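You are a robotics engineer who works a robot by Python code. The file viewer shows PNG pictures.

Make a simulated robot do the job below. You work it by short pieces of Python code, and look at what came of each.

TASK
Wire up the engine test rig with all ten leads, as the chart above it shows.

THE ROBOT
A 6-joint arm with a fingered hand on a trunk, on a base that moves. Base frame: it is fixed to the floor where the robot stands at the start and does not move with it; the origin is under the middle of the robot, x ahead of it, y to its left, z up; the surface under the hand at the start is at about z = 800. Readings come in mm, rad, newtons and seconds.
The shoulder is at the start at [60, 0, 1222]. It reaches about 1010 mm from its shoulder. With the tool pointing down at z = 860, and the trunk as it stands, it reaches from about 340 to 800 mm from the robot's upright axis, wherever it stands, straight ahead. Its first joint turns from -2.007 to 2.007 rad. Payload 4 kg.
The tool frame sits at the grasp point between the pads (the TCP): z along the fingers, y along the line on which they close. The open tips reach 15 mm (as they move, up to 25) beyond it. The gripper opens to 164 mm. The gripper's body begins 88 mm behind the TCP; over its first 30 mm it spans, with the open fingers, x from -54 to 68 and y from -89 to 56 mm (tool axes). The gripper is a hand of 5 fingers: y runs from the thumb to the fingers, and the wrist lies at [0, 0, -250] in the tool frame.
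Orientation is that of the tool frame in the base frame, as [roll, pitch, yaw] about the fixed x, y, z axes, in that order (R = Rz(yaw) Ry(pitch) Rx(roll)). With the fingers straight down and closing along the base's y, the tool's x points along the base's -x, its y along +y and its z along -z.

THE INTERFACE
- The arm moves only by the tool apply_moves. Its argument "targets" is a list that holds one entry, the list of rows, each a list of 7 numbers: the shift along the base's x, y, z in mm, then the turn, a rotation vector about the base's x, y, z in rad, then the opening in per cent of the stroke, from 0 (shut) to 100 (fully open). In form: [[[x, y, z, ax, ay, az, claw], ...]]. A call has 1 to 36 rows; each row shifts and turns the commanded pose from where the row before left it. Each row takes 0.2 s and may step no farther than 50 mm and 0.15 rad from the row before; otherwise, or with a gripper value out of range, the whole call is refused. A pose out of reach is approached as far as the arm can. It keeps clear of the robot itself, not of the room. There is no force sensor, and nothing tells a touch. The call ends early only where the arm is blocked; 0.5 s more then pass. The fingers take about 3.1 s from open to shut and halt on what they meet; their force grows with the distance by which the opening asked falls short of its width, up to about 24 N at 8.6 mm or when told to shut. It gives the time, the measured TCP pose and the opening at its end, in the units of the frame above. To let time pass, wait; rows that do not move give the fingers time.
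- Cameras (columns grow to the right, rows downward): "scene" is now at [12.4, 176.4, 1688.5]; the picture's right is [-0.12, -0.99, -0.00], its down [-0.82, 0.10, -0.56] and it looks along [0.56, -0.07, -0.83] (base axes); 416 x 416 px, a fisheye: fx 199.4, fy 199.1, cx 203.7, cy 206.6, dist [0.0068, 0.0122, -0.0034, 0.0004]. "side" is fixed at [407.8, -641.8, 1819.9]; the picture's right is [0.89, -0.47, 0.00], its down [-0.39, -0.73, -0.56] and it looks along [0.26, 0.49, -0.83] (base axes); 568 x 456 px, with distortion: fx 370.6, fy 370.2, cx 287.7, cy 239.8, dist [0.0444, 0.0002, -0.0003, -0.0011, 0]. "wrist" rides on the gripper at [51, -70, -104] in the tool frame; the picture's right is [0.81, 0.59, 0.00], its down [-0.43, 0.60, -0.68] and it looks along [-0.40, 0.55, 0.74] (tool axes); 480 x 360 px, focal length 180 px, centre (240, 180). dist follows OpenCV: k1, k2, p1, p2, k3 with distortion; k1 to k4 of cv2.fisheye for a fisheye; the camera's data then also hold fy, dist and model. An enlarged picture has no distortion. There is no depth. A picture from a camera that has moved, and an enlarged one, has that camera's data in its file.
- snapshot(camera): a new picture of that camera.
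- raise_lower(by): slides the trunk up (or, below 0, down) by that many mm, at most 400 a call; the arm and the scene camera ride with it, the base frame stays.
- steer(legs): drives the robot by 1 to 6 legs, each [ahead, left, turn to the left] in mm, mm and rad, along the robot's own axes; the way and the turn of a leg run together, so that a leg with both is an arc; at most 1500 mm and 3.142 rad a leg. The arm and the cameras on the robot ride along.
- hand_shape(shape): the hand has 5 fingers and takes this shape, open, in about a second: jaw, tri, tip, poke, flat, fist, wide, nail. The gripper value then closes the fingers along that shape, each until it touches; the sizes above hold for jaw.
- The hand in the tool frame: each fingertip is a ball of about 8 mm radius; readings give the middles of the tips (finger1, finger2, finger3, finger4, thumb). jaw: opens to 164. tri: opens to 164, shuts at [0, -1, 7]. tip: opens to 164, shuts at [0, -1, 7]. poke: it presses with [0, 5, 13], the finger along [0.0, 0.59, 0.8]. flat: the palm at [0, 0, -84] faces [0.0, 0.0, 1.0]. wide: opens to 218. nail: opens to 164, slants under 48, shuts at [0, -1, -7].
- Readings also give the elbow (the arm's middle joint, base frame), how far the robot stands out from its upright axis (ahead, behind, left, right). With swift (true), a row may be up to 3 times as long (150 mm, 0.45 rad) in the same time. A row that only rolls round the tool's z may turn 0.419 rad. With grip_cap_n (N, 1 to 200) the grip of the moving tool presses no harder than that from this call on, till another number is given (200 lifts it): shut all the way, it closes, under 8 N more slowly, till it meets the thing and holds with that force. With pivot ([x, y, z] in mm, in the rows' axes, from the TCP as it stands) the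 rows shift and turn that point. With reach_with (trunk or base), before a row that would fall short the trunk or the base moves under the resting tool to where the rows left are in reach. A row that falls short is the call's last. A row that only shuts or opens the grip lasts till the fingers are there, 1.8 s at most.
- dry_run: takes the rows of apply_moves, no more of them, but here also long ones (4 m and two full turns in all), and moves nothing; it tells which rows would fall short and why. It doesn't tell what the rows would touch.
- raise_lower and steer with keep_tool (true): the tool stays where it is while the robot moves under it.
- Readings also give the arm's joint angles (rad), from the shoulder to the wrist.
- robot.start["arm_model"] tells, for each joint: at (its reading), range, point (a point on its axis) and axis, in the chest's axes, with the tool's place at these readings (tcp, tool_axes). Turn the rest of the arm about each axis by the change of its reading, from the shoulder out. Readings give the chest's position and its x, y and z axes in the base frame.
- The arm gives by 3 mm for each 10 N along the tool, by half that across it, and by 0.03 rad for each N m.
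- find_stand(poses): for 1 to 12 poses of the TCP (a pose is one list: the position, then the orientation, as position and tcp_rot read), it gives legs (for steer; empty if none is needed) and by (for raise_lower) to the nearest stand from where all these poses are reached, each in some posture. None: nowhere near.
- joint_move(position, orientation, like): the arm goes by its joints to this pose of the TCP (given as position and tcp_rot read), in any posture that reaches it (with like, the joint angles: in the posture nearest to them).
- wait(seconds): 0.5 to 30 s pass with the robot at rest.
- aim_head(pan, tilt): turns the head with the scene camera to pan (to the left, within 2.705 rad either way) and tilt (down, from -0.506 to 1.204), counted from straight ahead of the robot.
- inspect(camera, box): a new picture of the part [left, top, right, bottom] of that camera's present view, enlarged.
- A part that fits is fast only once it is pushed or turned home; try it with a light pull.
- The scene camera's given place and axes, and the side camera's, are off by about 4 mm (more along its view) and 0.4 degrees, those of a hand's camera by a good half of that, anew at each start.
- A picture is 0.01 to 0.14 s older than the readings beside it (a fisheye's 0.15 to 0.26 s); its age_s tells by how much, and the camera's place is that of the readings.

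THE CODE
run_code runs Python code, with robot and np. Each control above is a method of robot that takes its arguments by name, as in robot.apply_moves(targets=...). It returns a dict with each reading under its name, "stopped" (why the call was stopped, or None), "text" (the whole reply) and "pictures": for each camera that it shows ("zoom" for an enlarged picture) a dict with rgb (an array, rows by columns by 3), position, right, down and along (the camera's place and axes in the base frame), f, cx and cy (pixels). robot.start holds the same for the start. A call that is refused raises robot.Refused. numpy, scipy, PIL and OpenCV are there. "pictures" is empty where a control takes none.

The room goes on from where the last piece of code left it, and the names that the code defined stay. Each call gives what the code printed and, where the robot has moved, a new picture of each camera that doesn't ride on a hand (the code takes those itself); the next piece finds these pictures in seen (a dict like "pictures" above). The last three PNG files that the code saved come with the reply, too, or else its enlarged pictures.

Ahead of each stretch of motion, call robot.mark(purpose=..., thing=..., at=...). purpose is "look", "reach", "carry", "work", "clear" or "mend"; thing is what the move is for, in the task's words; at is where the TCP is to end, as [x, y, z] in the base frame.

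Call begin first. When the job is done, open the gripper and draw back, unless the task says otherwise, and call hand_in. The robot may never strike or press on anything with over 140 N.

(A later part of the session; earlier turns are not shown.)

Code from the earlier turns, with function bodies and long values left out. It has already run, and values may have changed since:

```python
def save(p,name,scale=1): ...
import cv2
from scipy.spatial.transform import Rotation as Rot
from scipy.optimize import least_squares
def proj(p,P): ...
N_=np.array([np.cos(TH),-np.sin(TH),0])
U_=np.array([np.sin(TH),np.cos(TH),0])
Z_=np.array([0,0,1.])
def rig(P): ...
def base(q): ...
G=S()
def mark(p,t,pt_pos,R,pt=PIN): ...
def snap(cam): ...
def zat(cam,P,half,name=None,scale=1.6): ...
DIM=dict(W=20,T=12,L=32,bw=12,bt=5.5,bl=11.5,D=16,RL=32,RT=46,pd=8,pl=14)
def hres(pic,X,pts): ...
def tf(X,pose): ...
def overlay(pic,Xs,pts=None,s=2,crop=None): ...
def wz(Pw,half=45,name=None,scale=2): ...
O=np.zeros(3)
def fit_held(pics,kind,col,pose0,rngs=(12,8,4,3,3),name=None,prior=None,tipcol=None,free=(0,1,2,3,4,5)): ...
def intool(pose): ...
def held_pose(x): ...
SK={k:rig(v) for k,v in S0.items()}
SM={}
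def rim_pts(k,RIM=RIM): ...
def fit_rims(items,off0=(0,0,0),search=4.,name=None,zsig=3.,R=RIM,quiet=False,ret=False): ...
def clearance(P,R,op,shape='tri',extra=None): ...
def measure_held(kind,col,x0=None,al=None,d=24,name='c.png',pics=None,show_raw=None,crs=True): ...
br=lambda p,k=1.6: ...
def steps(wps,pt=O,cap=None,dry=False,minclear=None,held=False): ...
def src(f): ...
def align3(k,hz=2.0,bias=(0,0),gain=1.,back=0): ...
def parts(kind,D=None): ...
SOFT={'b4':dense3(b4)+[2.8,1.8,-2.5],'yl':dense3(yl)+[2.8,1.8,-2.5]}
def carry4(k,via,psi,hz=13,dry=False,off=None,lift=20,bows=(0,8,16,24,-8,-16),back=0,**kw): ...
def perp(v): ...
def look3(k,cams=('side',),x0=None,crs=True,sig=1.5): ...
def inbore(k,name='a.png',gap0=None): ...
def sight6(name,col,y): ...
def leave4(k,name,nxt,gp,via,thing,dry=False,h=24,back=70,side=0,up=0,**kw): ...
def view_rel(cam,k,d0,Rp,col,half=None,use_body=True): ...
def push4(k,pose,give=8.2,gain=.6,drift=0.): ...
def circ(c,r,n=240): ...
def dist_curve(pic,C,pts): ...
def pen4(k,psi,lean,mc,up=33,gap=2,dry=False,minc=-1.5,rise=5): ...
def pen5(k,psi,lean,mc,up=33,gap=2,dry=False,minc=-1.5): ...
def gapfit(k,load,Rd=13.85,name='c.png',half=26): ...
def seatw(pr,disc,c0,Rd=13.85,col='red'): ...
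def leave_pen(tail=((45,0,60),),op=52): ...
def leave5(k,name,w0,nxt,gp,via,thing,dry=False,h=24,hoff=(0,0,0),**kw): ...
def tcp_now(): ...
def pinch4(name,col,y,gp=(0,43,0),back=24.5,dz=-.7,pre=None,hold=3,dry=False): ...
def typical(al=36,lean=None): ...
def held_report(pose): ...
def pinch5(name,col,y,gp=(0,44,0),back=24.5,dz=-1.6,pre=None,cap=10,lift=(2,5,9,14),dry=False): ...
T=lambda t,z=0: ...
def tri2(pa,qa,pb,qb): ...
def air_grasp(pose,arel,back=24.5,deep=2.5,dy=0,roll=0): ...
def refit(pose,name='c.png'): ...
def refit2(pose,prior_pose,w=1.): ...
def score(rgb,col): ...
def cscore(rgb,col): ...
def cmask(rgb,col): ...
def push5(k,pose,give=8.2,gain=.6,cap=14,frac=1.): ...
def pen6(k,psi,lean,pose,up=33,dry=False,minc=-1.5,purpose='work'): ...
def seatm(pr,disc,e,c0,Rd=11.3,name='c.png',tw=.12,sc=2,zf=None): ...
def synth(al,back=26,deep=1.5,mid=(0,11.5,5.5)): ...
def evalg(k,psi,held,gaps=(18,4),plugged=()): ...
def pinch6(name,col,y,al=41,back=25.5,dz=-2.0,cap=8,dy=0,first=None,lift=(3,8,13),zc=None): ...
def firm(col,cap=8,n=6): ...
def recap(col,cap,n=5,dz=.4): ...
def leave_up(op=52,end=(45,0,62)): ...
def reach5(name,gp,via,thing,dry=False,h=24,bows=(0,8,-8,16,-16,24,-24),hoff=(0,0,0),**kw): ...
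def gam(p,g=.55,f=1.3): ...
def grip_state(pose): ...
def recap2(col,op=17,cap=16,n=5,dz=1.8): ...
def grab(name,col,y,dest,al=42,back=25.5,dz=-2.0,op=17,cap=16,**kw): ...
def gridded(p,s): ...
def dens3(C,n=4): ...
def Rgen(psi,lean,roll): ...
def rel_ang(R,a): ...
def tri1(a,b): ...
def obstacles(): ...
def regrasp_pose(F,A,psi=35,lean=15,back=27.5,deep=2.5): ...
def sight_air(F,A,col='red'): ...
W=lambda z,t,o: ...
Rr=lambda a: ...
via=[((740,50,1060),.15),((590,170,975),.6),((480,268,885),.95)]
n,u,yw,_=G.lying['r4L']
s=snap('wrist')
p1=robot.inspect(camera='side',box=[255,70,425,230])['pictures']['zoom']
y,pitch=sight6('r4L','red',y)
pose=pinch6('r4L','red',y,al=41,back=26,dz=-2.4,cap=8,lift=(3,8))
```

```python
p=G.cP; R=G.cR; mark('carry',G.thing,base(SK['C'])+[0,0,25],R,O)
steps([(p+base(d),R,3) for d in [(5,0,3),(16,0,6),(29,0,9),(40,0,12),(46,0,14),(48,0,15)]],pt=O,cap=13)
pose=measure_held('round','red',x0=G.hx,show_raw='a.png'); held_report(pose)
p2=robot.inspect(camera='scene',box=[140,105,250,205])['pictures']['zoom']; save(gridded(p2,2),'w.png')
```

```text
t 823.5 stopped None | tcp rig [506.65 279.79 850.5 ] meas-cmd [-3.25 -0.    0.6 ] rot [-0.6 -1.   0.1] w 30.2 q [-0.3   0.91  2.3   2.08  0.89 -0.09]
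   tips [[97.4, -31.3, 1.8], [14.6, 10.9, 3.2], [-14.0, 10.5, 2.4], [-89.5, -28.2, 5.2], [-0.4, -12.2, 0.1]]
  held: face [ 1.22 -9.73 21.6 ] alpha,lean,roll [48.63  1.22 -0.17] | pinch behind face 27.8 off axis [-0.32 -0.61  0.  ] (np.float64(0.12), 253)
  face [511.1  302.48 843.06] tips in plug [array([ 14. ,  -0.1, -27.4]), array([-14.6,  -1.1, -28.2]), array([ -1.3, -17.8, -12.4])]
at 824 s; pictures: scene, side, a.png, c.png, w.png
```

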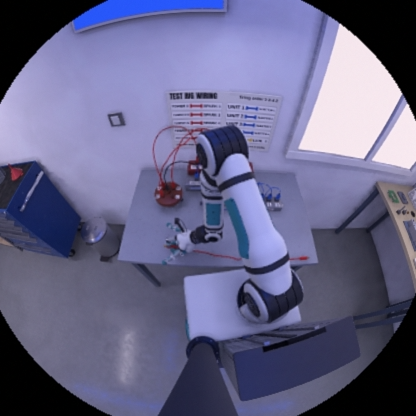

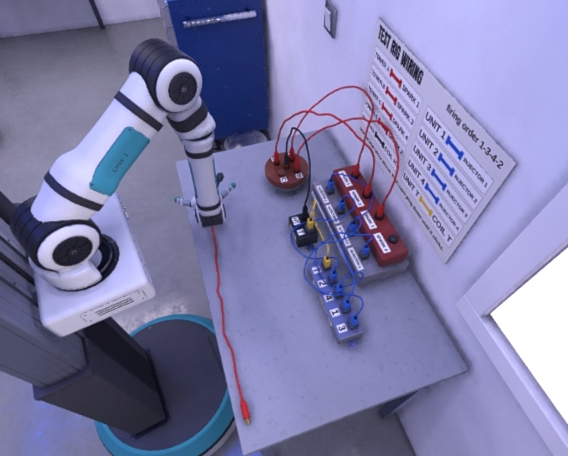

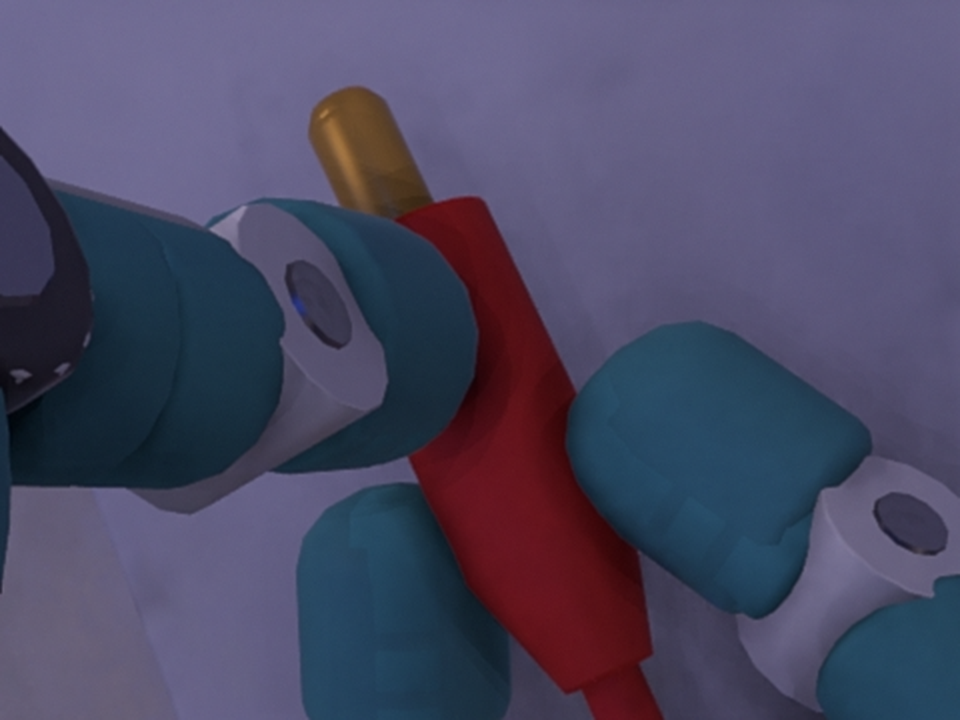

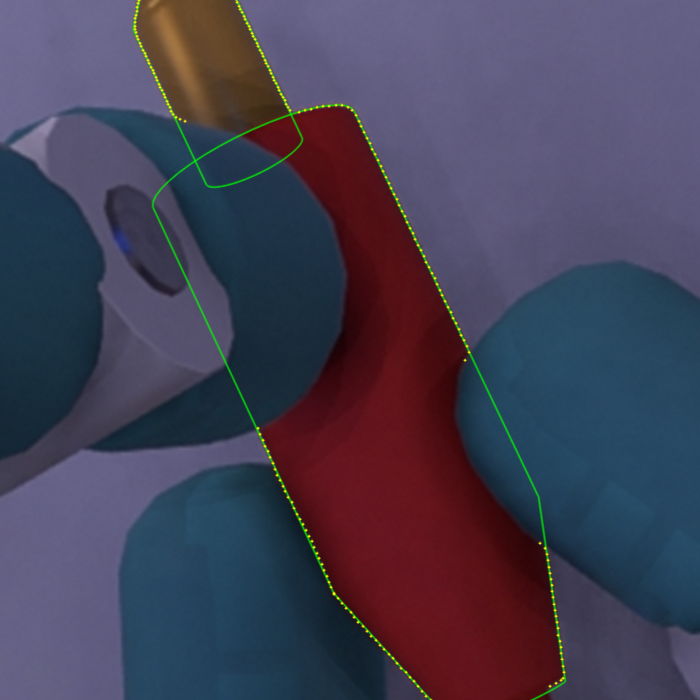

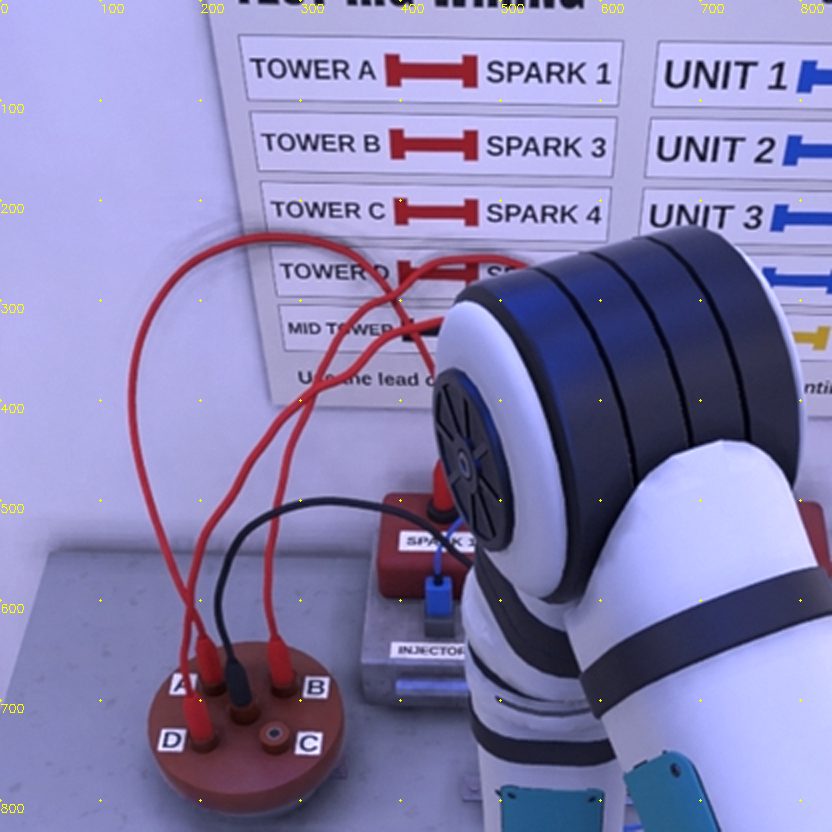

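```python
SOFT['r3']=dens3(np.array([[778,363,925],[780,362,975],[792,355,1030],[815,330,1075],[850,290,1110],[890,240,1130],[935,190,1125],[975,140,1100],[998,105,1050],[999,95,960.]]))
Rs=Rot.from_rotvec([0,np.radians(8),0]).as_matrix(); midp=np.array([0,8,4.]); Hs=(midp+Rs@(G.held[0]-midp),Rs@G.held[1])
print(rel_ang(np.eye(3),Hs[1][:,2]))
for psi in (-10,-5,0,5,10):
    evalg('C',psi,G.held,gaps=(18,4,0)); print('   skew:',end=''); evalg('C',psi,Hs,gaps=(18,4,0))
via=[((555,310,905),.3),((655,310,950),.7),((758,304,935),1.)]
ps=carry4('C',via,0,hz=13,off=(1.2,-3.3,7.3),lift=8,dry=True,wmax=.11,back=2)
print(np.round(G.qs,2))
```

```text
(np.float64(49.03858196578518), np.float64(6.493949616411854))
C psi -10 ['f1-cap 2'] margin 0.53 [-1.66  0.69  2.47] {}
   skew:C psi -10 ['f1-cap -7'] margin 0.67 [-1.56  0.75  2.32] {}
C psi -5 ['f1-cap 2'] margin 0.47 [-1.8   0.65  2.53] {}
   skew:C psi -5 ['f1-cap -7'] margin 0.63 [-1.69  0.7   2.38] {}
C psi 0 ['f1-cap 3'] margin 0.40 [-1.96  0.62  2.6 ] {}
   skew:C psi 0 ['f1-cap -6'] margin 0.56 [-1.84  0.66  2.44] {}
C psi 5 ['f1-cap 4'] margin 0.33 [-2.12  0.59  2.67] {}
   skew:C psi 5 ['f1-cap -3'] margin 0.50 [-1.99  0.63  2.5 ] {}
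C psi 10 ['f1-cap 7'] margin 0.25 [-2.29  0.57  2.75] {}
   skew:C psi 10 ['f1-cap 0'] margin 0.43 [-2.16  0.6   2.58] {}
  bow -8 margin 0.25 min|J6| 0.32 step 0.24
  rows 23 q end [-0.61  0.83  1.84 -1.85  0.56  2.46] min|J6| 0.32 max step 0.24
  soft []
  not run
[[-0.3   0.87  2.31  2.05  0.84 -0.08]
 [-0.32  0.79  2.32  1.99  0.75 -0.05]
 [-0.33  0.72  2.31  1.88  0.66  0.02]
 [-0.35  0.66  2.28  1.73  0.57  0.11]
 [-0.36  0.61  2.25  1.55  0.5   0.24]
 [-0.38  0.58  2.21  1.34  0.44  0.4 ]
 [-0.41  0.55  2.19  1.15  0.39  0.52]
 [-0.43  0.53  2.16  0.95  0.36  0.67]
 [-0.46  0.51  2.13  0.72  0.33  0.83]
 [-0.48  0.5   2.1   0.48  0.32  1.  ]
 [-0.51  0.49  2.07  0.24  0.32  1.16]
 [-0.53  0.49  2.04  0.02  0.33  1.31]
 [-0.55  0.5   2.02 -0.19  0.34  1.44]
 [-0.57  0.51  2.   -0.38  0.35  1.55]
 [-0.59  0.53  1.98 -0.61  0.36  1.71]
 [-0.61  0.55  1.97 -0.84  0.37  1.87]
 [-0.62  0.57  1.96 -1.06  0.4   2.01]
 [-0.63  0.6   1.96 -1.27  0.43  2.14]
 [-0.64  0.63  1.95 -1.45  0.47  2.25]
 [-0.64  0.67  1.93 -1.62  0.52  2.33]
 [-0.64  0.72  1.91 -1.76  0.57  2.39]
 [-0.61  0.8   1.85 -1.81  0.56  2.43]
 [-0.61  0.83  1.84 -1.85  0.56  2.46]]
at 824 s; pictures: none, as the robot has not moved
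```

```python
carry4('C',via,3,hz=13,off=(1.2,-3.3,7.3),lift=8,wmax=.11,back=2)
G.col='red2'
look3('C'); held_report(G.pose)
s=snap('wrist'); save(br(s,1.3),'w.png',2)
```

```text
bow -8 margin 0.25 min|J6| 0.31 step 0.26
  rows 23 q end [-0.6   0.82  1.86 -1.94  0.54  2.51] min|J6| 0.31 max step 0.26
  soft []
  rows 23 q end [-0.6   0.82  1.86 -1.94  0.54  2.51] min|J6| 0.31 max step 0.26
t 829.6 stopped None | tcp rig [767.62 302.16 932.4 ] meas-cmd [-3.25  0.14  0.58] rot [-0.8  2.2  3.7] w 20.1 q [-0.6   0.81  1.87 -1.94  0.54  2.51]
   tips [[98.2, -30.9, 2.4], [14.8, 10.4, 4.7], [-13.7, 5.5, 3.9], [-89.5, -28.2, 5.2], [0.7, -6.6, -0.2]]
  held: face [  5.35 -10.61  27.42] alpha,lean,roll [52.55 14.96  0.01] | pinch behind face 29.1 off axis [ 2.8  -7.07 -0.  ] (np.float64(0.15), 118)
   side moves it by [-2.47 -0.92] sigma [0.31 0.27] edges 30 0 rim 40
  wrist alone [ 1.26 10.61  8.81] rim 40 prior [ 2.23 10.28  8.32] | tip - hole [-0.   11.07  9.46] misfit 1.8 tilt n,u [-6.61 13.34] off [ 3.34 -6.69  6.57]
  face [783.16 307.49 905.14] tips in plug [array([ 17. ,  -5.3, -27. ]), array([-11.4,  -8.9, -31.1]), array([  0.7, -19.5, -20.5])]
at 830 s; pictures: scene, side, c.png, a.png, w.png
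```

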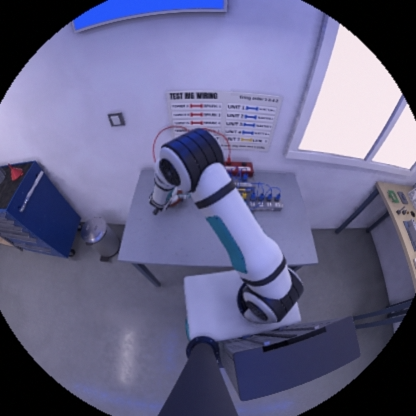

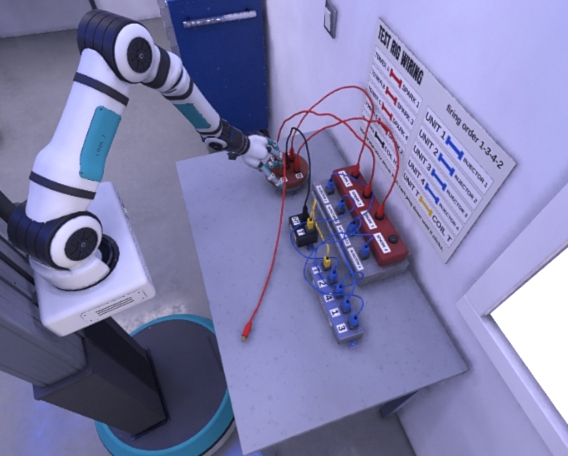

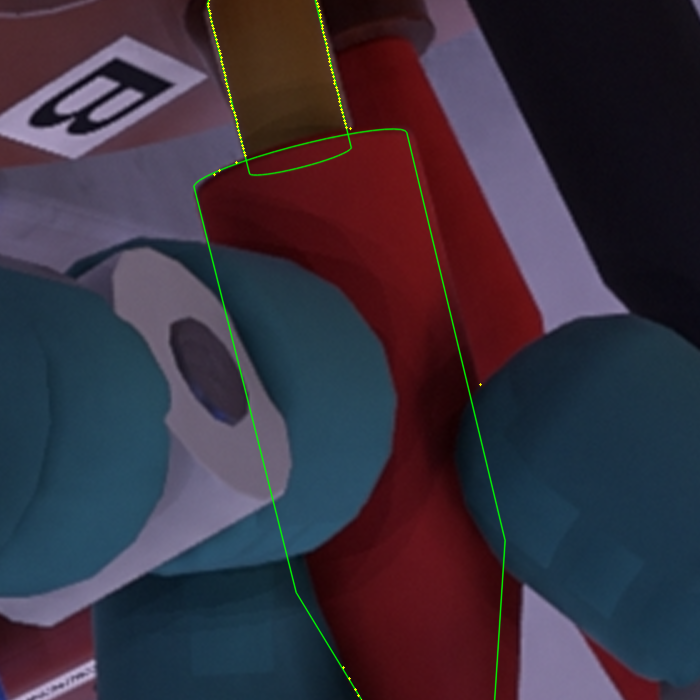

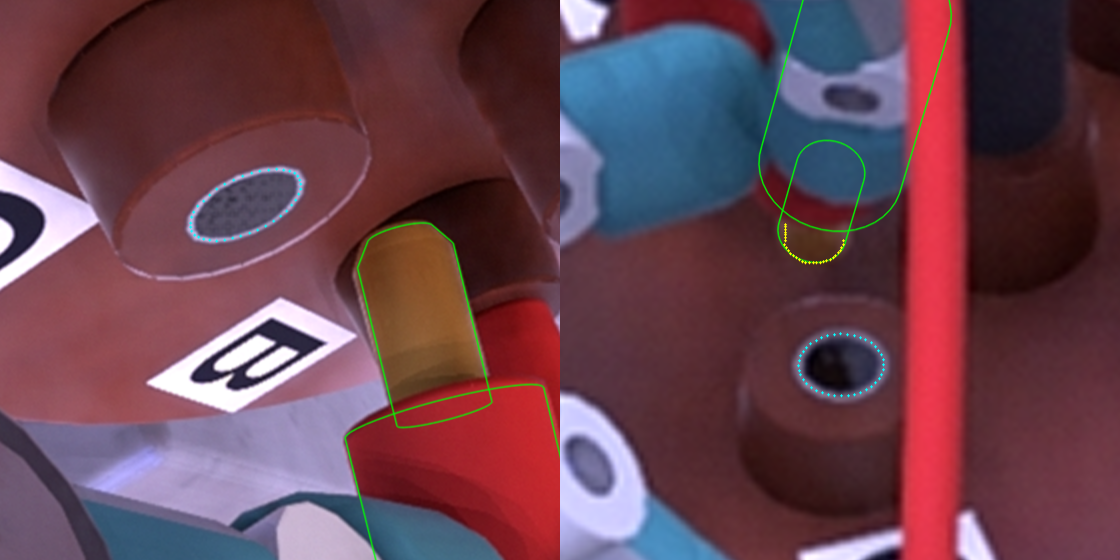

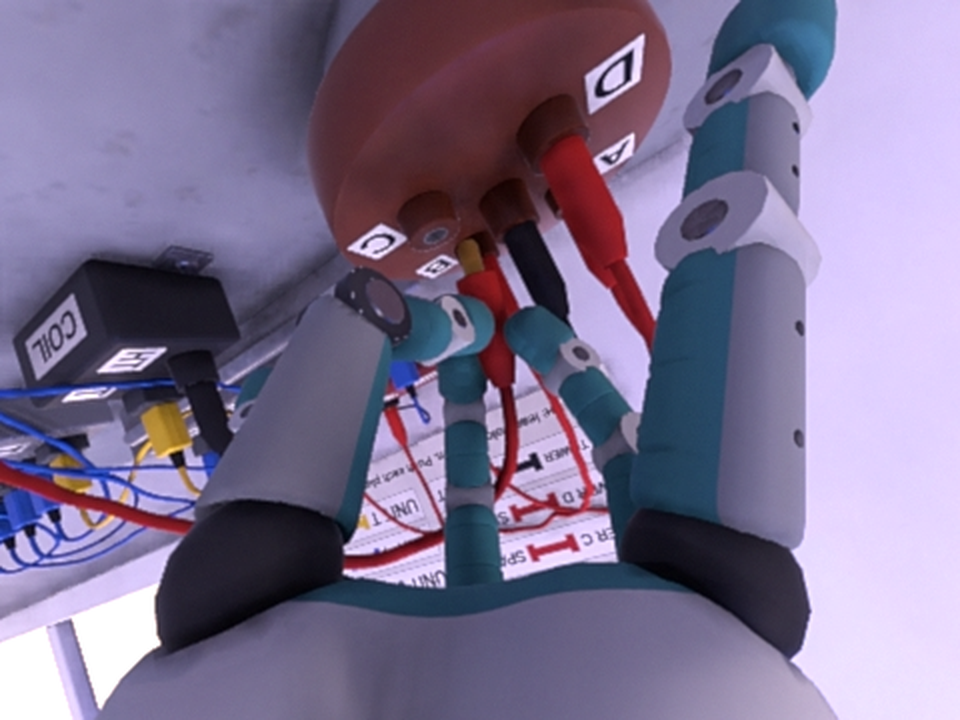

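```python
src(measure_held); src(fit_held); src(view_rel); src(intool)
pr=wz(G.cP+G.R@np.array([2,-3,15.]),48); save(gridded(dict(pr,rgb=gam(pr,.7,1.4)),2.4),'w.png')
```

```text
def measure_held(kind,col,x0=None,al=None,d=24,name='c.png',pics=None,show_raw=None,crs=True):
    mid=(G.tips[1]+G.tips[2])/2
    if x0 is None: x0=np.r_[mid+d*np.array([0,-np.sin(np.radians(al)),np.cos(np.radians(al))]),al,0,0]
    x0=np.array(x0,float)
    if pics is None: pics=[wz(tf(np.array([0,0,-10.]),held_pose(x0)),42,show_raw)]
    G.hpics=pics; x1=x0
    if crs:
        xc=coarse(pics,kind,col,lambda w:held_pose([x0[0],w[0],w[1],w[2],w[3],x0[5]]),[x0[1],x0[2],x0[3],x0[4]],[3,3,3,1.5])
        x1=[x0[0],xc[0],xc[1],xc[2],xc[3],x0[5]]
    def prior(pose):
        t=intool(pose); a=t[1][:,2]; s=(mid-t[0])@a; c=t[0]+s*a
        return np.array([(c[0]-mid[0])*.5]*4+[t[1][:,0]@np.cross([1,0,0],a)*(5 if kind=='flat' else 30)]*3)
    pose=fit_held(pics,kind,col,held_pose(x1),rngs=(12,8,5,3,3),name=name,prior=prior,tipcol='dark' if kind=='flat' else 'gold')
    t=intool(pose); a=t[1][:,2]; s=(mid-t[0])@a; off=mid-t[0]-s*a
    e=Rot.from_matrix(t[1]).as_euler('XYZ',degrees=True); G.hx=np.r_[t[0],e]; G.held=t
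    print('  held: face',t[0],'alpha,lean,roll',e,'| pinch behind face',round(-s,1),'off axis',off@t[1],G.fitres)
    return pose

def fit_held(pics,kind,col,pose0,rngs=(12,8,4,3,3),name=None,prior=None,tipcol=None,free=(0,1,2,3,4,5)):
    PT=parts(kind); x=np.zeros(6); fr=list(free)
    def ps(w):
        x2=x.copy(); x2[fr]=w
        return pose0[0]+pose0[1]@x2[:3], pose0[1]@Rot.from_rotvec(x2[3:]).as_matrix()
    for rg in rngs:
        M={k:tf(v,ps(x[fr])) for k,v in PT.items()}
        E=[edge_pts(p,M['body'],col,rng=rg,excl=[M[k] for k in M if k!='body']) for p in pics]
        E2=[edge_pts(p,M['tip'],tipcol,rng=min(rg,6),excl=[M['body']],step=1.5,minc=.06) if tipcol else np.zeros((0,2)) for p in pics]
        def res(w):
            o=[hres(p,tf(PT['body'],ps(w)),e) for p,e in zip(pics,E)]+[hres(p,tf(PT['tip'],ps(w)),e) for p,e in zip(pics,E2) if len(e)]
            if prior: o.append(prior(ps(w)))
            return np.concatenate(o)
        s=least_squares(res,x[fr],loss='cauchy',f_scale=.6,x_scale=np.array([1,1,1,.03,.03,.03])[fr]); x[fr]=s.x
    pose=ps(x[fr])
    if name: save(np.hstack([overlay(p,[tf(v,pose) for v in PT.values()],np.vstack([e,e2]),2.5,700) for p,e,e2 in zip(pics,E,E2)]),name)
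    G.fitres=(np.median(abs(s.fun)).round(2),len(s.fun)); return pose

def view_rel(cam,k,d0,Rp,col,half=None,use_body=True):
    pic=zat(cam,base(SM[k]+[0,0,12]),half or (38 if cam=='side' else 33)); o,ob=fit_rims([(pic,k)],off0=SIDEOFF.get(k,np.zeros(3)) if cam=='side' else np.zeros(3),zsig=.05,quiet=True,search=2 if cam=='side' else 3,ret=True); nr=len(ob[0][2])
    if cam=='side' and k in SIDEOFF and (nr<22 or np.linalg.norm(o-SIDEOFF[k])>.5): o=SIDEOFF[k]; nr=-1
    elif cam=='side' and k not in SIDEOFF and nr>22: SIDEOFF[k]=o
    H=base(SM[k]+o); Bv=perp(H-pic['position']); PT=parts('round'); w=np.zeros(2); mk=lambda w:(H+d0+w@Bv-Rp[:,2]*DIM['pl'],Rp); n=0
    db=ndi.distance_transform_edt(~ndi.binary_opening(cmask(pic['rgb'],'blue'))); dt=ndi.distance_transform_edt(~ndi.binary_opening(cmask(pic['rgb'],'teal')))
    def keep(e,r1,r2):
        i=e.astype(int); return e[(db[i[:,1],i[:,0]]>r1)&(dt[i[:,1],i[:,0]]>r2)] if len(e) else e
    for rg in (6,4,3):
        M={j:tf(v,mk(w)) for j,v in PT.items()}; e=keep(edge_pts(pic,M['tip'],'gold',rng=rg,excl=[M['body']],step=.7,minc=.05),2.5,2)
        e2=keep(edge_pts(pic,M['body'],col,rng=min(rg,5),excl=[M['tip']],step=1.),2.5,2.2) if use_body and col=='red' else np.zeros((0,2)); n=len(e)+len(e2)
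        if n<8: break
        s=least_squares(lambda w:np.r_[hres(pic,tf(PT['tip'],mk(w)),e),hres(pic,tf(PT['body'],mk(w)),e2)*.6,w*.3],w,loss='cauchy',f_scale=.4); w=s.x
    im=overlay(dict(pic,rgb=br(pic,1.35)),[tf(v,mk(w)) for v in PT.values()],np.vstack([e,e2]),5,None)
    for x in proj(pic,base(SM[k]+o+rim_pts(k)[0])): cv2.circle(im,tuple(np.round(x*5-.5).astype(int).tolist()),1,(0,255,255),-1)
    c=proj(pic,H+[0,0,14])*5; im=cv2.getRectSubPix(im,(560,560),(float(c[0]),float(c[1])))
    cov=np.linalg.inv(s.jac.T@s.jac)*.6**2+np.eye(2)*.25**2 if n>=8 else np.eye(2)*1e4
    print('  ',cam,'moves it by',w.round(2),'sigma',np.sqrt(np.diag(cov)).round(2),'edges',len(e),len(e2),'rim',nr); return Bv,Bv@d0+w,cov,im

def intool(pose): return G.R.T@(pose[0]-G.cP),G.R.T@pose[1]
at 830 s; pictures: w.png
```

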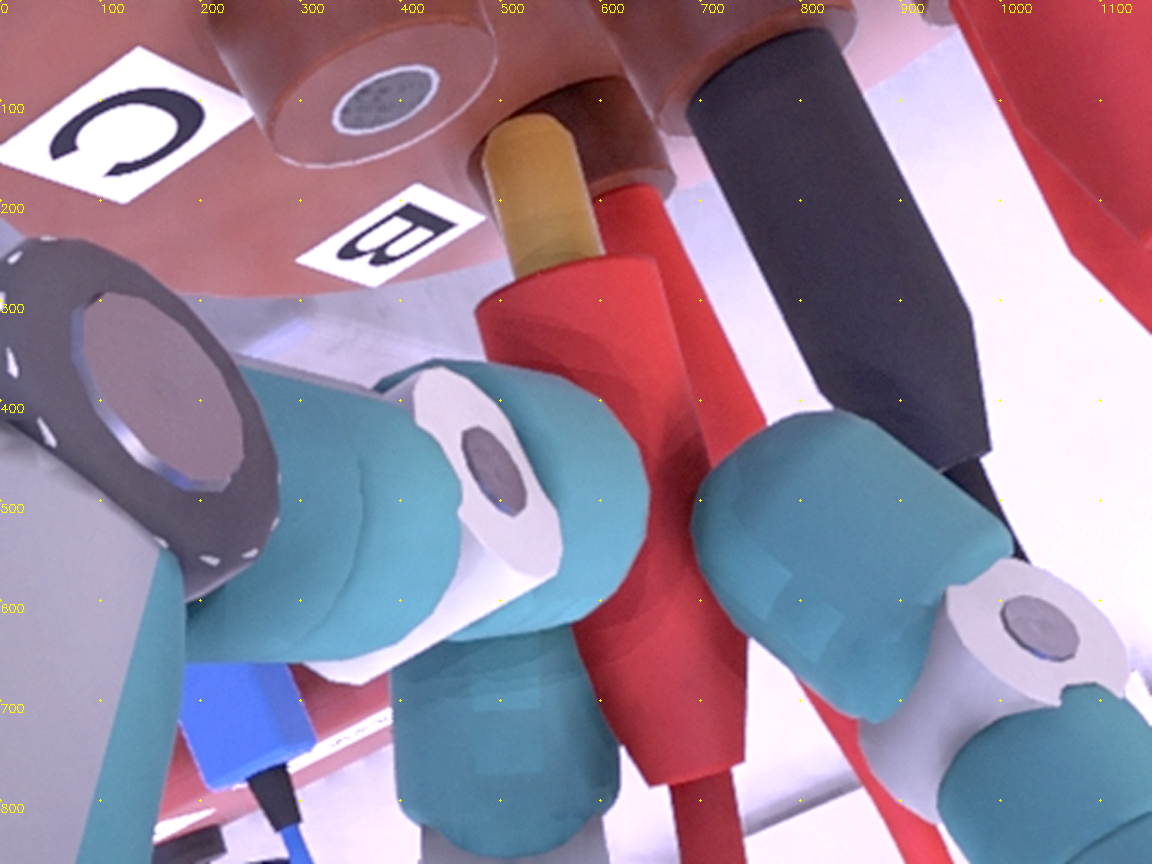

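```python
PTr=parts('round')
def fit_manual(pic,eb,et,sc):
    eb=(np.array(eb,float))/sc; et=np.array(et,float)/sc
    def res(x):
        pose=held_pose(np.r_[x,0]); t=intool(pose); q=(G.tips[[1,2,4]]-t[0])@t[1]; d=np.linalg.norm(q[:,:2],axis=1)
        return np.r_[hres(pic,tf(PTr['body'],pose),eb),hres(pic,tf(PTr['tip'],pose),et),(d-[14.,14.,14.6])*.5]
    s=least_squares(res,G.hx[:5],loss='soft_l1'); pose=held_pose(np.r_[s.x,0]); G.hx=np.r_[s.x,0]; G.held=intool(pose)
    print('  fit',s.x.round(1),np.abs(s.fun).mean().round(2)); held_report(pose)
    save(overlay(pic,[tf(v,pose) for v in PTr.values()],np.vstack([eb,et]),2.4,None),'c.png'); return pose
def look4(k,pose,sig=1.5):
    G.pose=pose; pr=wz(base(SM[k]+G.off+[0,0,6]),36); a=pose[1][:,2]; tip=pose[0]+a*DIM['pl']
    o,ob=fit_rims([(pr,k)],off0=G.off,search=5,zsig=1.,ret=True,quiet=True); nr=len(ob[0][2])
    if nr<10 or np.linalg.norm(o-G.off)>9: print('  NO RIM',nr,o); o=G.off; nr=0
    H=base(SM[k]+o); v=H-pr['position']; v/=np.linalg.norm(v); sh=base(G.off-o)@v; d0=tip-(H+v*sh*.7); Bw=perp(v); A_=[Bw/(.25 if nr else 3),v[None]/sig]; b_=[x@d0 for x in A_]
    im=overlay(dict(pr,rgb=br(pr,1.35)),[tf(x,pose) for x in parts('round').values()],None,2,None)
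    for x in proj(pr,base(SM[k]+o+rim_pts(k)[0])): cv2.circle(im,tuple(np.round(x*2-.5).astype(int).tolist()),1,(0,255,255),-1)
    c=proj(pr,H+[0,0,7])*2; ims=[cv2.getRectSubPix(im,(560,560),(float(c[0]),float(c[1])))]
    Bv,val,cov,im=view_rel('side',k,d0,pose[1],G.col); W=np.linalg.cholesky(np.linalg.inv(cov)).T; A_.append(W@Bv); b_.append(W@val); ims.append(im)
    A_=np.vstack(A_); b_=np.concatenate(b_); d=np.linalg.lstsq(A_,b_,rcond=None)[0]
    G.tipw=rig(tip); G.hole=rig(tip-d); G.off=G.hole-SM[k]; G.axw=rig(a); save(np.hstack(ims),'a.png')
    print('  wrist alone',rig(tip-H),'rim',nr,'prior',rig(d0),'| tip - hole',rig(d),'misfit',np.abs(A_@d-b_).max().round(1),'tilt n,u',np.degrees(np.arcsin(G.axw[:2])),'off',G.off)
eb=[(476,312),(481,340),(487,358),(490,294),(512,282),(603,255),(630,254),(652,257),(661,285),(672,325),(685,375),(698,425),(708,462),(747,645),(746,700),(745,758),(700,777),(660,785),(648,782),(632,757),(622,742)]
et=[(483,165),(487,145),(500,123),(530,114),(556,117),(570,133),(580,160),(592,205),(602,248),(490,195),(503,240),(513,275)]
pose=fit_manual(pr,eb,et,2.4); G.off=np.array([1.2,-3.3,7.3]); look4('C',pose)
Rw=G.R@G.held[1]; w=np.cross(Rw[:,2],-Z_)
for gain in (1,.8,.6):
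    Rn=Rot.from_rotvec(w*gain).as_matrix()@G.cR
    for g in (18,12,8,4):
        P=base(SK['C']+[0,0,g])-Rn@G.held[0]; print(gain,g,['%s-%s %.0f'%(*a,b) for a,b in sorted(clearance(P,Rn,17).items(),key=lambda a:a[1])[:4]])
```

```text
fit [  6.3 -12.   25.   49.2  12.3] 0.46
  face [780.41 308.32 905.82] tips in plug [array([ 14.7,  -0.8, -27.7]), array([-13.8,  -4.6, -30.6]), array([ -1.1, -15.6, -21.2])]
   side moves it by [-0.25 -0.73] sigma [0.37 0.28] edges 31 0 rim 40
  wrist alone [-0.64 10.81  9.29] rim 40 prior [ 0.34 10.48  8.79] | tip - hole [ 0.02 10.78  9.19] misfit 1.1 tilt n,u [-3.28 10.84] off [ 1.42 -6.2   7.32]
1 18 ['f1-cap 7', 'f2-plugM 18', 'f2-bootD 19', 'f2-bootM 20']
1 12 ['f1-cap 1', 'f2-bootD 16', 'f2-plugM 17', 'f2-bootM 20']
1 8 ['f1-cap -2', 'f2-bootD 15', 'f2-plugM 17', 'f2-plugD 18']
1 4 ['f1-cap -6', 'f2-bootD 14', 'f2-plugD 16', 'f2-plugM 16']
0.8 18 ['f1-cap 11', 'f2-plugM 18', 'f2-bootM 20', 'f2-bootD 21']
0.8 12 ['f1-cap 5', 'f2-plugM 17', 'f2-bootD 19', 'f2-bootM 19']
0.8 8 ['f1-cap 1', 'f2-plugM 17', 'f2-bootD 17', 'f2-bootM 19']
0.8 4 ['f1-cap -3', 'f2-bootD 15', 'f2-plugM 16', 'th-C 17']
0.6 18 ['f1-cap 14', 'f2-plugM 18', 'f2-bootM 19', 'f2-bootD 22']
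0.6 12 ['f1-cap 9', 'f2-plugM 17', 'f2-bootM 19', 'f2-bootD 20']
0.6 8 ['f1-cap 5', 'f2-plugM 17', 'f2-bootD 19', 'f2-bootM 19']
0.6 4 ['f1-cap 1', 'f2-plugM 16', 'th-C 17', 'f2-bootD 18']
at 830 s; pictures: c.png, a.png
```

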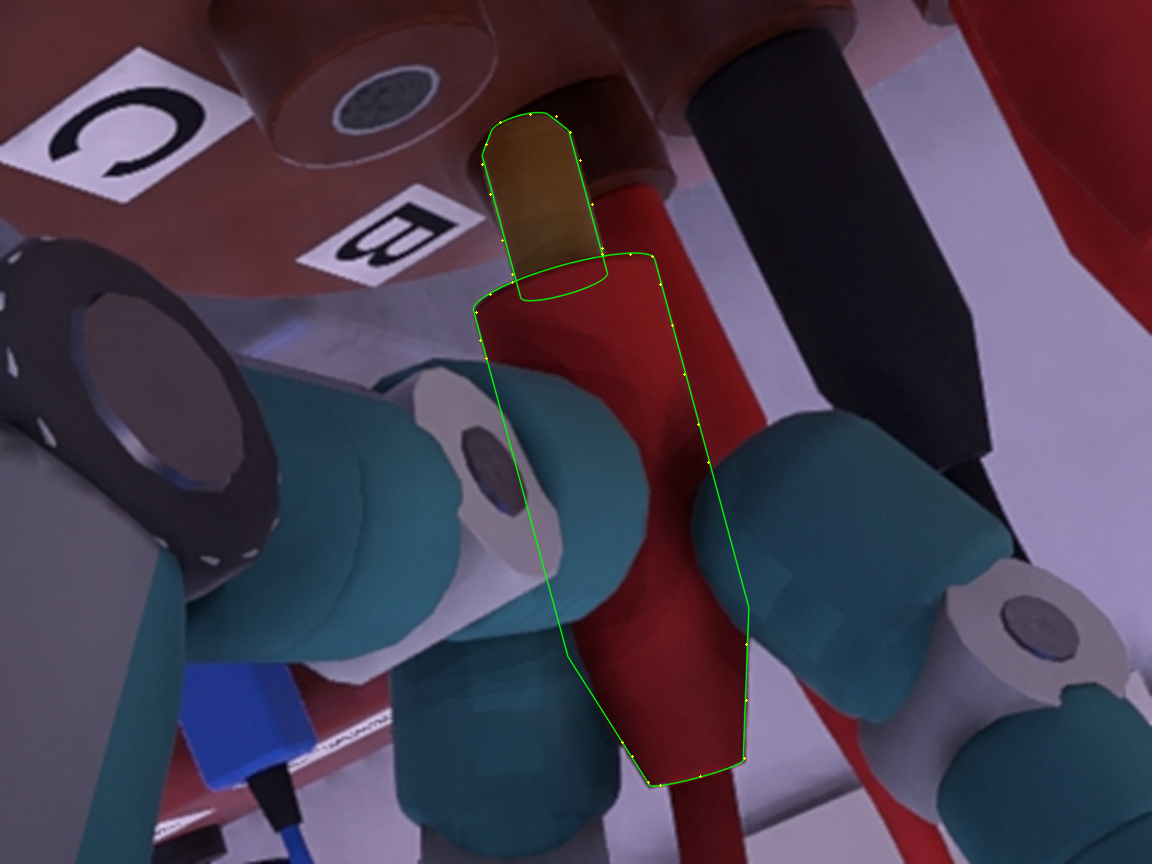

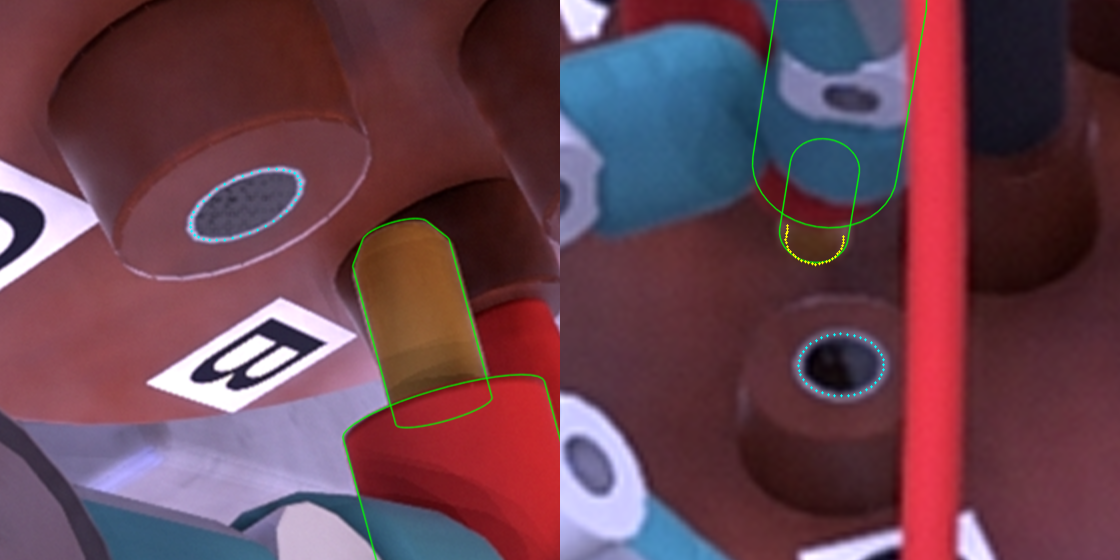

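```python
hx0=G.hx.copy()
align3('C',hz=3.5,gain=.78,back=3)
pr=wz(G.cP+G.R@np.array([2,-3,15.]),48); save(gridded(dict(pr,rgb=gam(pr,.7,1.4)),2.4),'w.png')
look3('C',crs=False); held_report(G.pose)
```

```text
t 831.8 stopped None | tcp rig [767.82 296.32 927.6 ] meas-cmd [-2.89 -0.86  0.61] rot [0.4 6.3 4.6] w 15.7 q [-0.63  0.84  1.83 -1.76  0.6   2.26]
   tips [[98.2, -30.9, 2.4], [13.9, 9.1, 5.8], [-13.2, 4.5, 3.3], [-89.5, -28.2, 5.2], [0.5, -6.4, 0.7]]
  held: face [  5.82 -11.46  25.9 ] alpha,lean,roll [45.22 11.21  0.  ] | pinch behind face 28.5 off axis [ 0.08 -2.29 -0.  ] (np.float64(0.13), 139)
   side moves it by [ 0.17 -0.08] sigma [0.3  0.29] edges 20 0 rim 27
  wrist alone [ 1.52 -1.66  3.33] rim 39 prior [ 1.58 -1.68  3.3 ] | tip - hole [ 1.74 -1.69  3.28] misfit 0.2 tilt n,u [0.7  1.69] off [ 1.6  -5.12  7.28]
  face [781.28 299.28 900.15] tips in plug [array([ 13.5,   0.2, -26.6]), array([-13.4,  -4.8, -30.4]), array([ -1.1, -14.3, -22. ])]
at 832 s; pictures: scene, side, w.png, c.png, a.png
```

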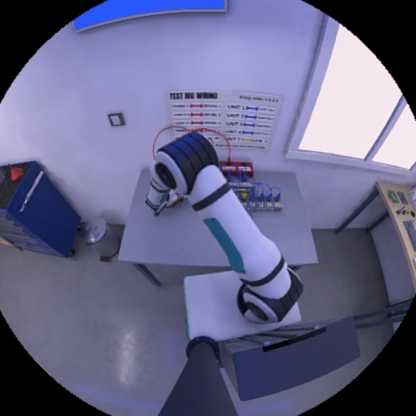

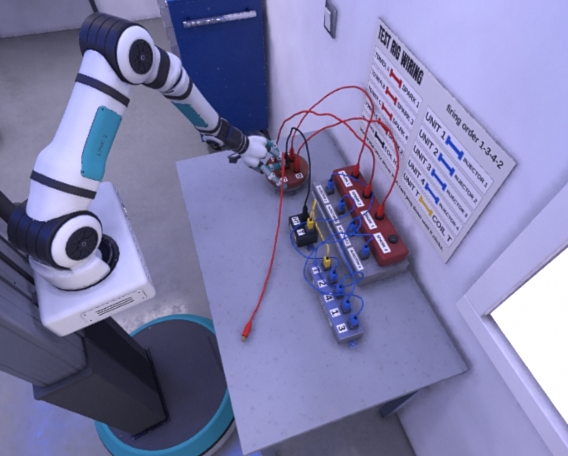

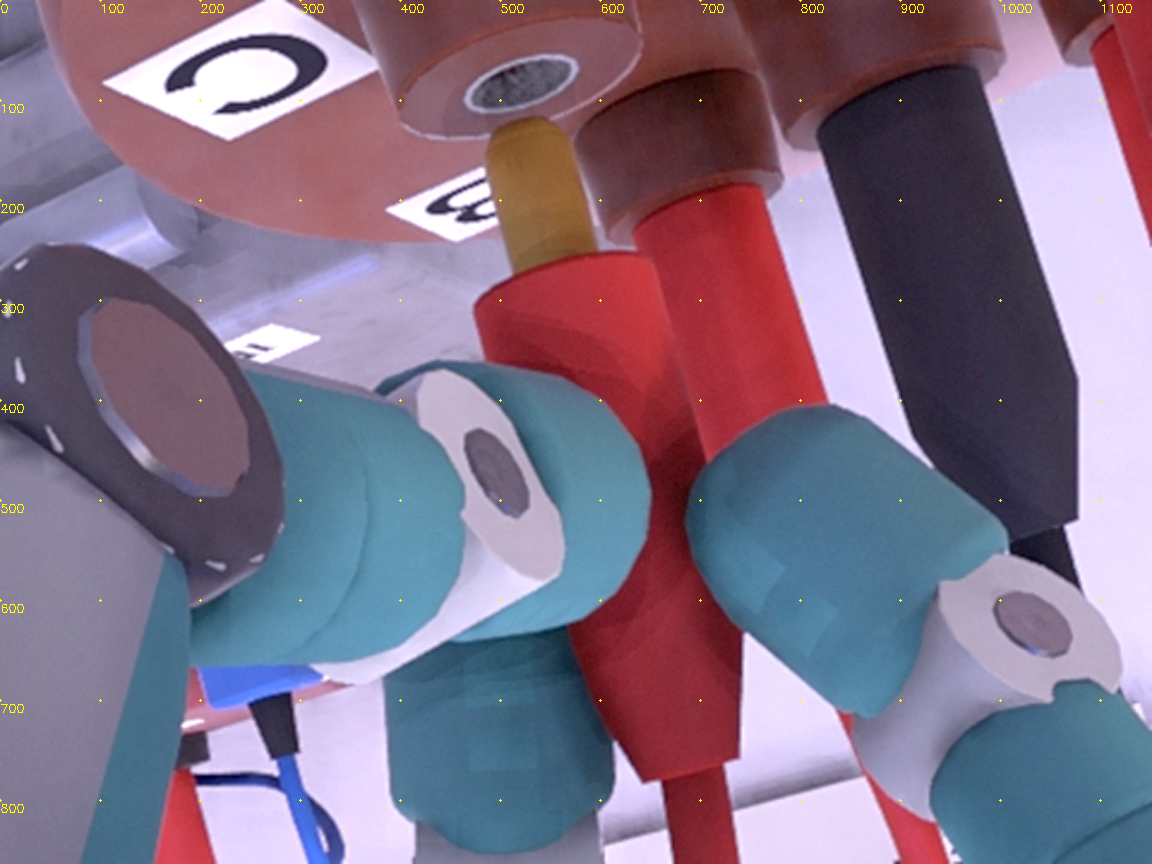

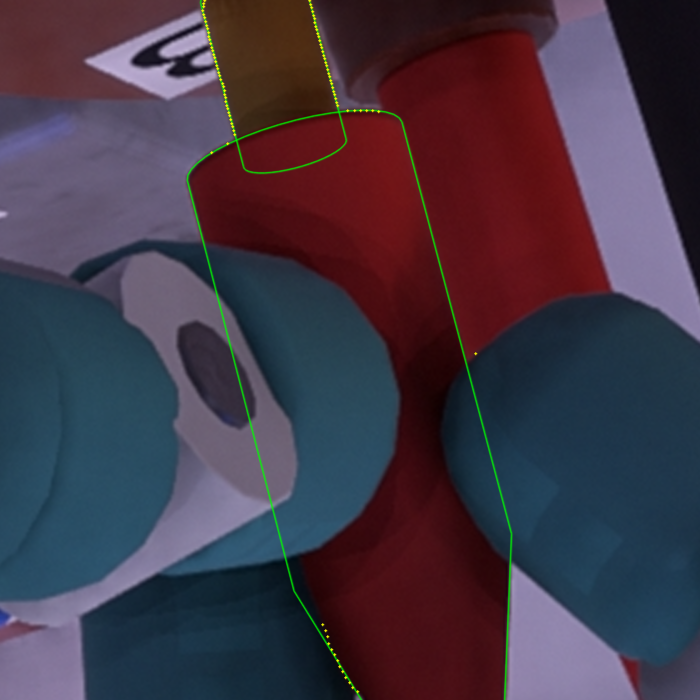

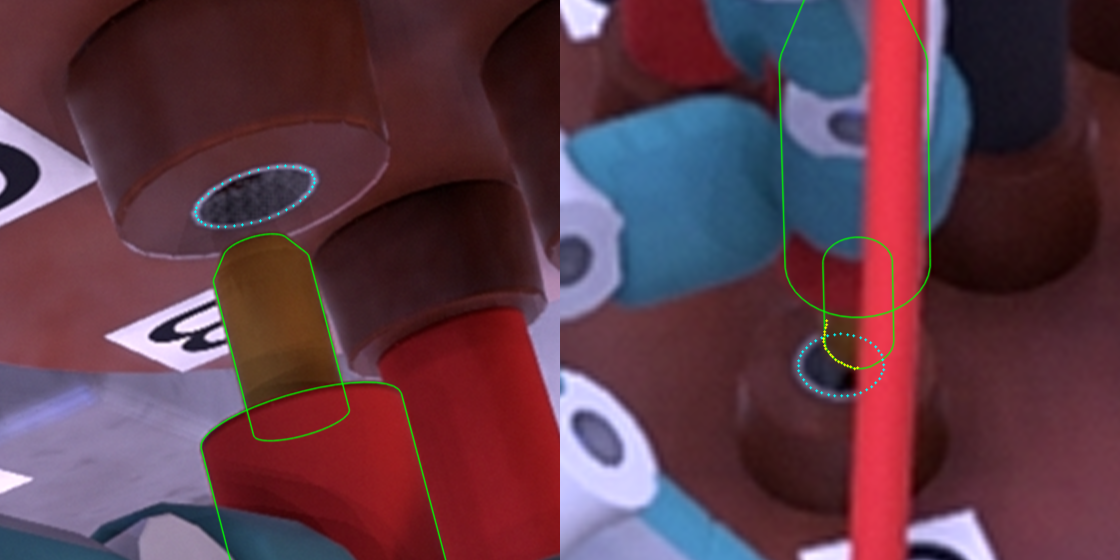

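```python
d=G.hole+[-.1,-.1,0]-G.tipw; G.mc0=.6; z0=G.P[2]
mark('work',G.thing,G.cP+base(d)-[0,0,DIM['pl']],G.cR,O)
p=G.cP; R=G.cR
steps([(p+base(x),R,3) for x in [(d[0],d[1],-.8),(d[0],d[1],d[2]+.3),(d[0],d[1],d[2]-2.8),(d[0],d[1],d[2]-6)]],pt=O); print('down',z0-G.P[2])
pose=inbore('C'); held_report(pose)
S=zat('side',base(SM['C']+[0,0,8]),16); save(br(S,1.7),'s.png',1.3)
```

```text
t 832.8 stopped None | tcp rig [764.   297.45 919.1 ] meas-cmd [-4.87 -1.33  1.39] rot [1.4 6.4 3.6] w 14.9 q [-0.63  0.86  1.82 -1.77  0.61  2.28]
   tips [[98.2, -30.9, 2.4], [13.9, 9.1, 5.8], [-13.2, 4.5, 3.3], [-89.5, -28.2, 5.2], [-0.2, -5.3, 0.6]]
down 8.5
  held: face [  5.98 -10.67  25.3 ] alpha,lean,roll [43.16 10.75  0.03] | pinch behind face 27.7 off axis [-0.48 -1.45  0.  ] (np.float64(0.21), 97)
  load 0.8 gap about 10.5 face-hole [-0.18 -0.2 ] tilt n,u [2.74 1.43] meas-cmd [-4.87 -1.33  1.39]
  face [779.54 301.2  891.83] tips in plug [array([ 13. ,   1.1, -25.8]), array([-13.9,  -4. , -29.5]), array([ -2. , -13. , -22.5])]
at 833 s; pictures: scene, side, c.png, a.png, s.png
```

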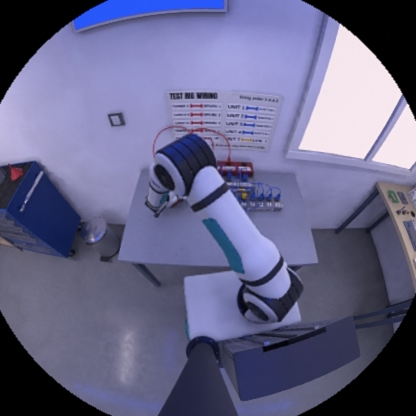

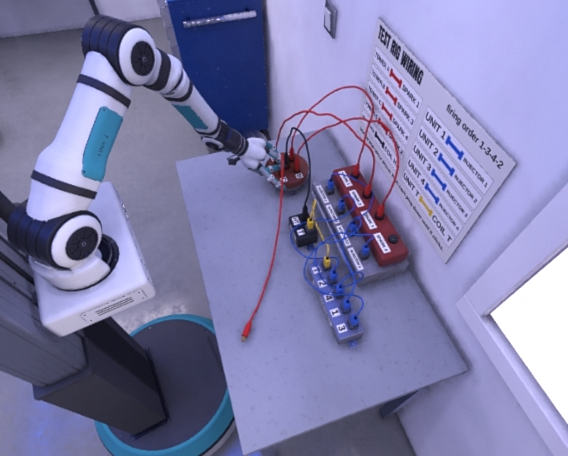

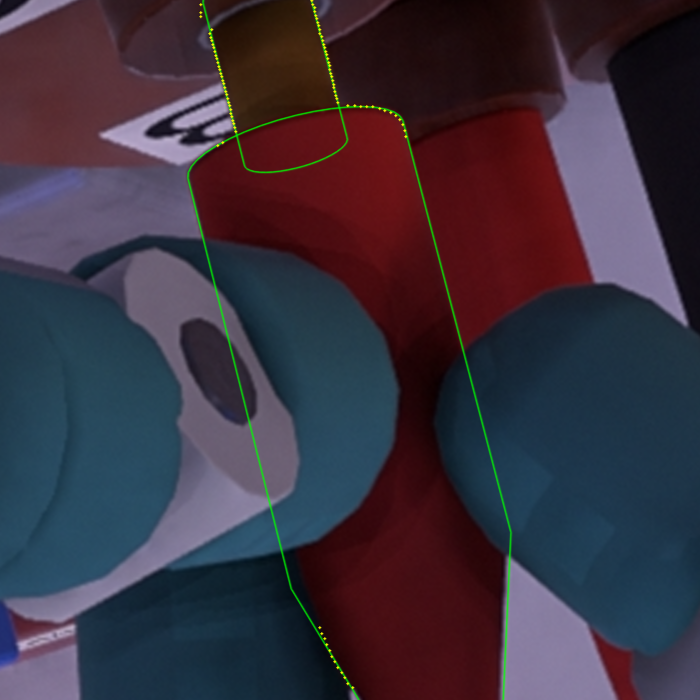

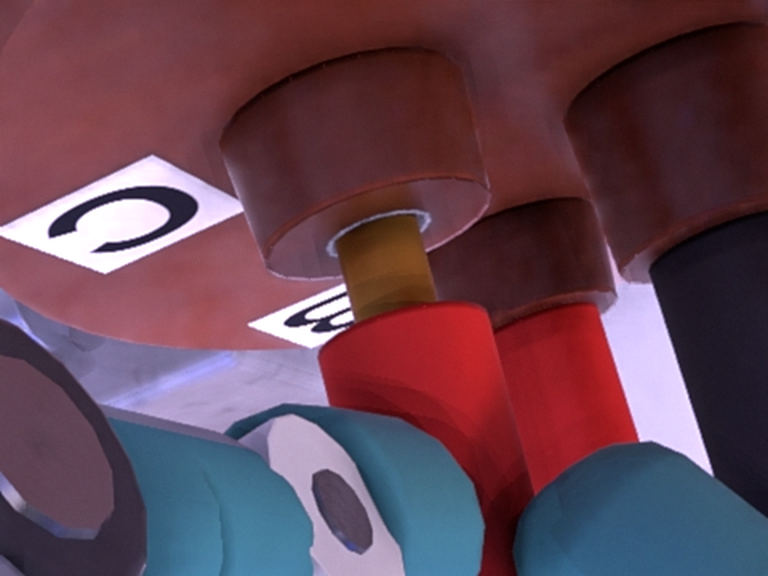

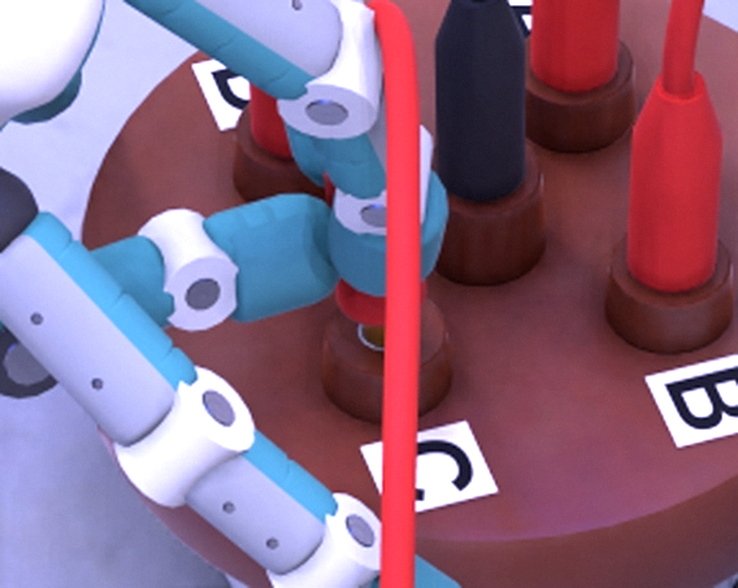

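```python
bx,cy=obstacles(); cap_=[c for c in cy if c[0]=='cap']; print(cap_)
mid=(G.tips[1]+G.tips[2])/2; pm=G.cP+G.cR@mid
for st,ro_ in ((0,0),(6,0),(10,0),(8,3)):
    R1=Rot.from_rotvec(U_*np.radians(st)+N_*np.radians(ro_)).as_matrix()@G.cR; P=pm-[0,0,12.5]-R1@mid; f=rig(P+R1@G.tips[0]); c=cap_[0]
    print(st,ro_,'f1',f.round(1),'radial gap',round(np.linalg.norm(f[:2]-c[1])-c[2]-9,1),'above top',round(f[2]-c[3][1]-9,1),['%s-%s %.0f'%(*a,b) for a,b in sorted(clearance(P,R1,17).items(),key=lambda a:a[1])[:4]])
s=snap('wrist'); save(br(s,1.3),'w.png',2)
```

```text
[('cap', array([804.8, 331.2]), 80, array([800.7, 865.7]))]
0 0 f1 [743.7 390.2 865.1] radial gap -4.0 above top -9.6 ['f1-cap -7', 'th-C 12', 'f2-plugM 13', 'f2-bootD 14']
6 0 f1 [739.5 390.2 868.8] radial gap -1.0 above top -5.9 ['f1-cap -3', 'f2-plugM 11', 'f2-bootD 14', 'th-C 14']
10 0 f1 [736.9 390.2 871.5] radial gap 1.0 above top -3.2 ['f1-cap 0', 'f2-plugM 10', 'f2-bootM 13', 'f2-bootD 14']
8 3 f1 [738.5 392.1 874.9] radial gap 1.1 above top 0.2 ['f1-cap 3', 'f2-plugM 10', 'f2-bootM 14', 'th-C 14']
at 833 s; pictures: w.png
```

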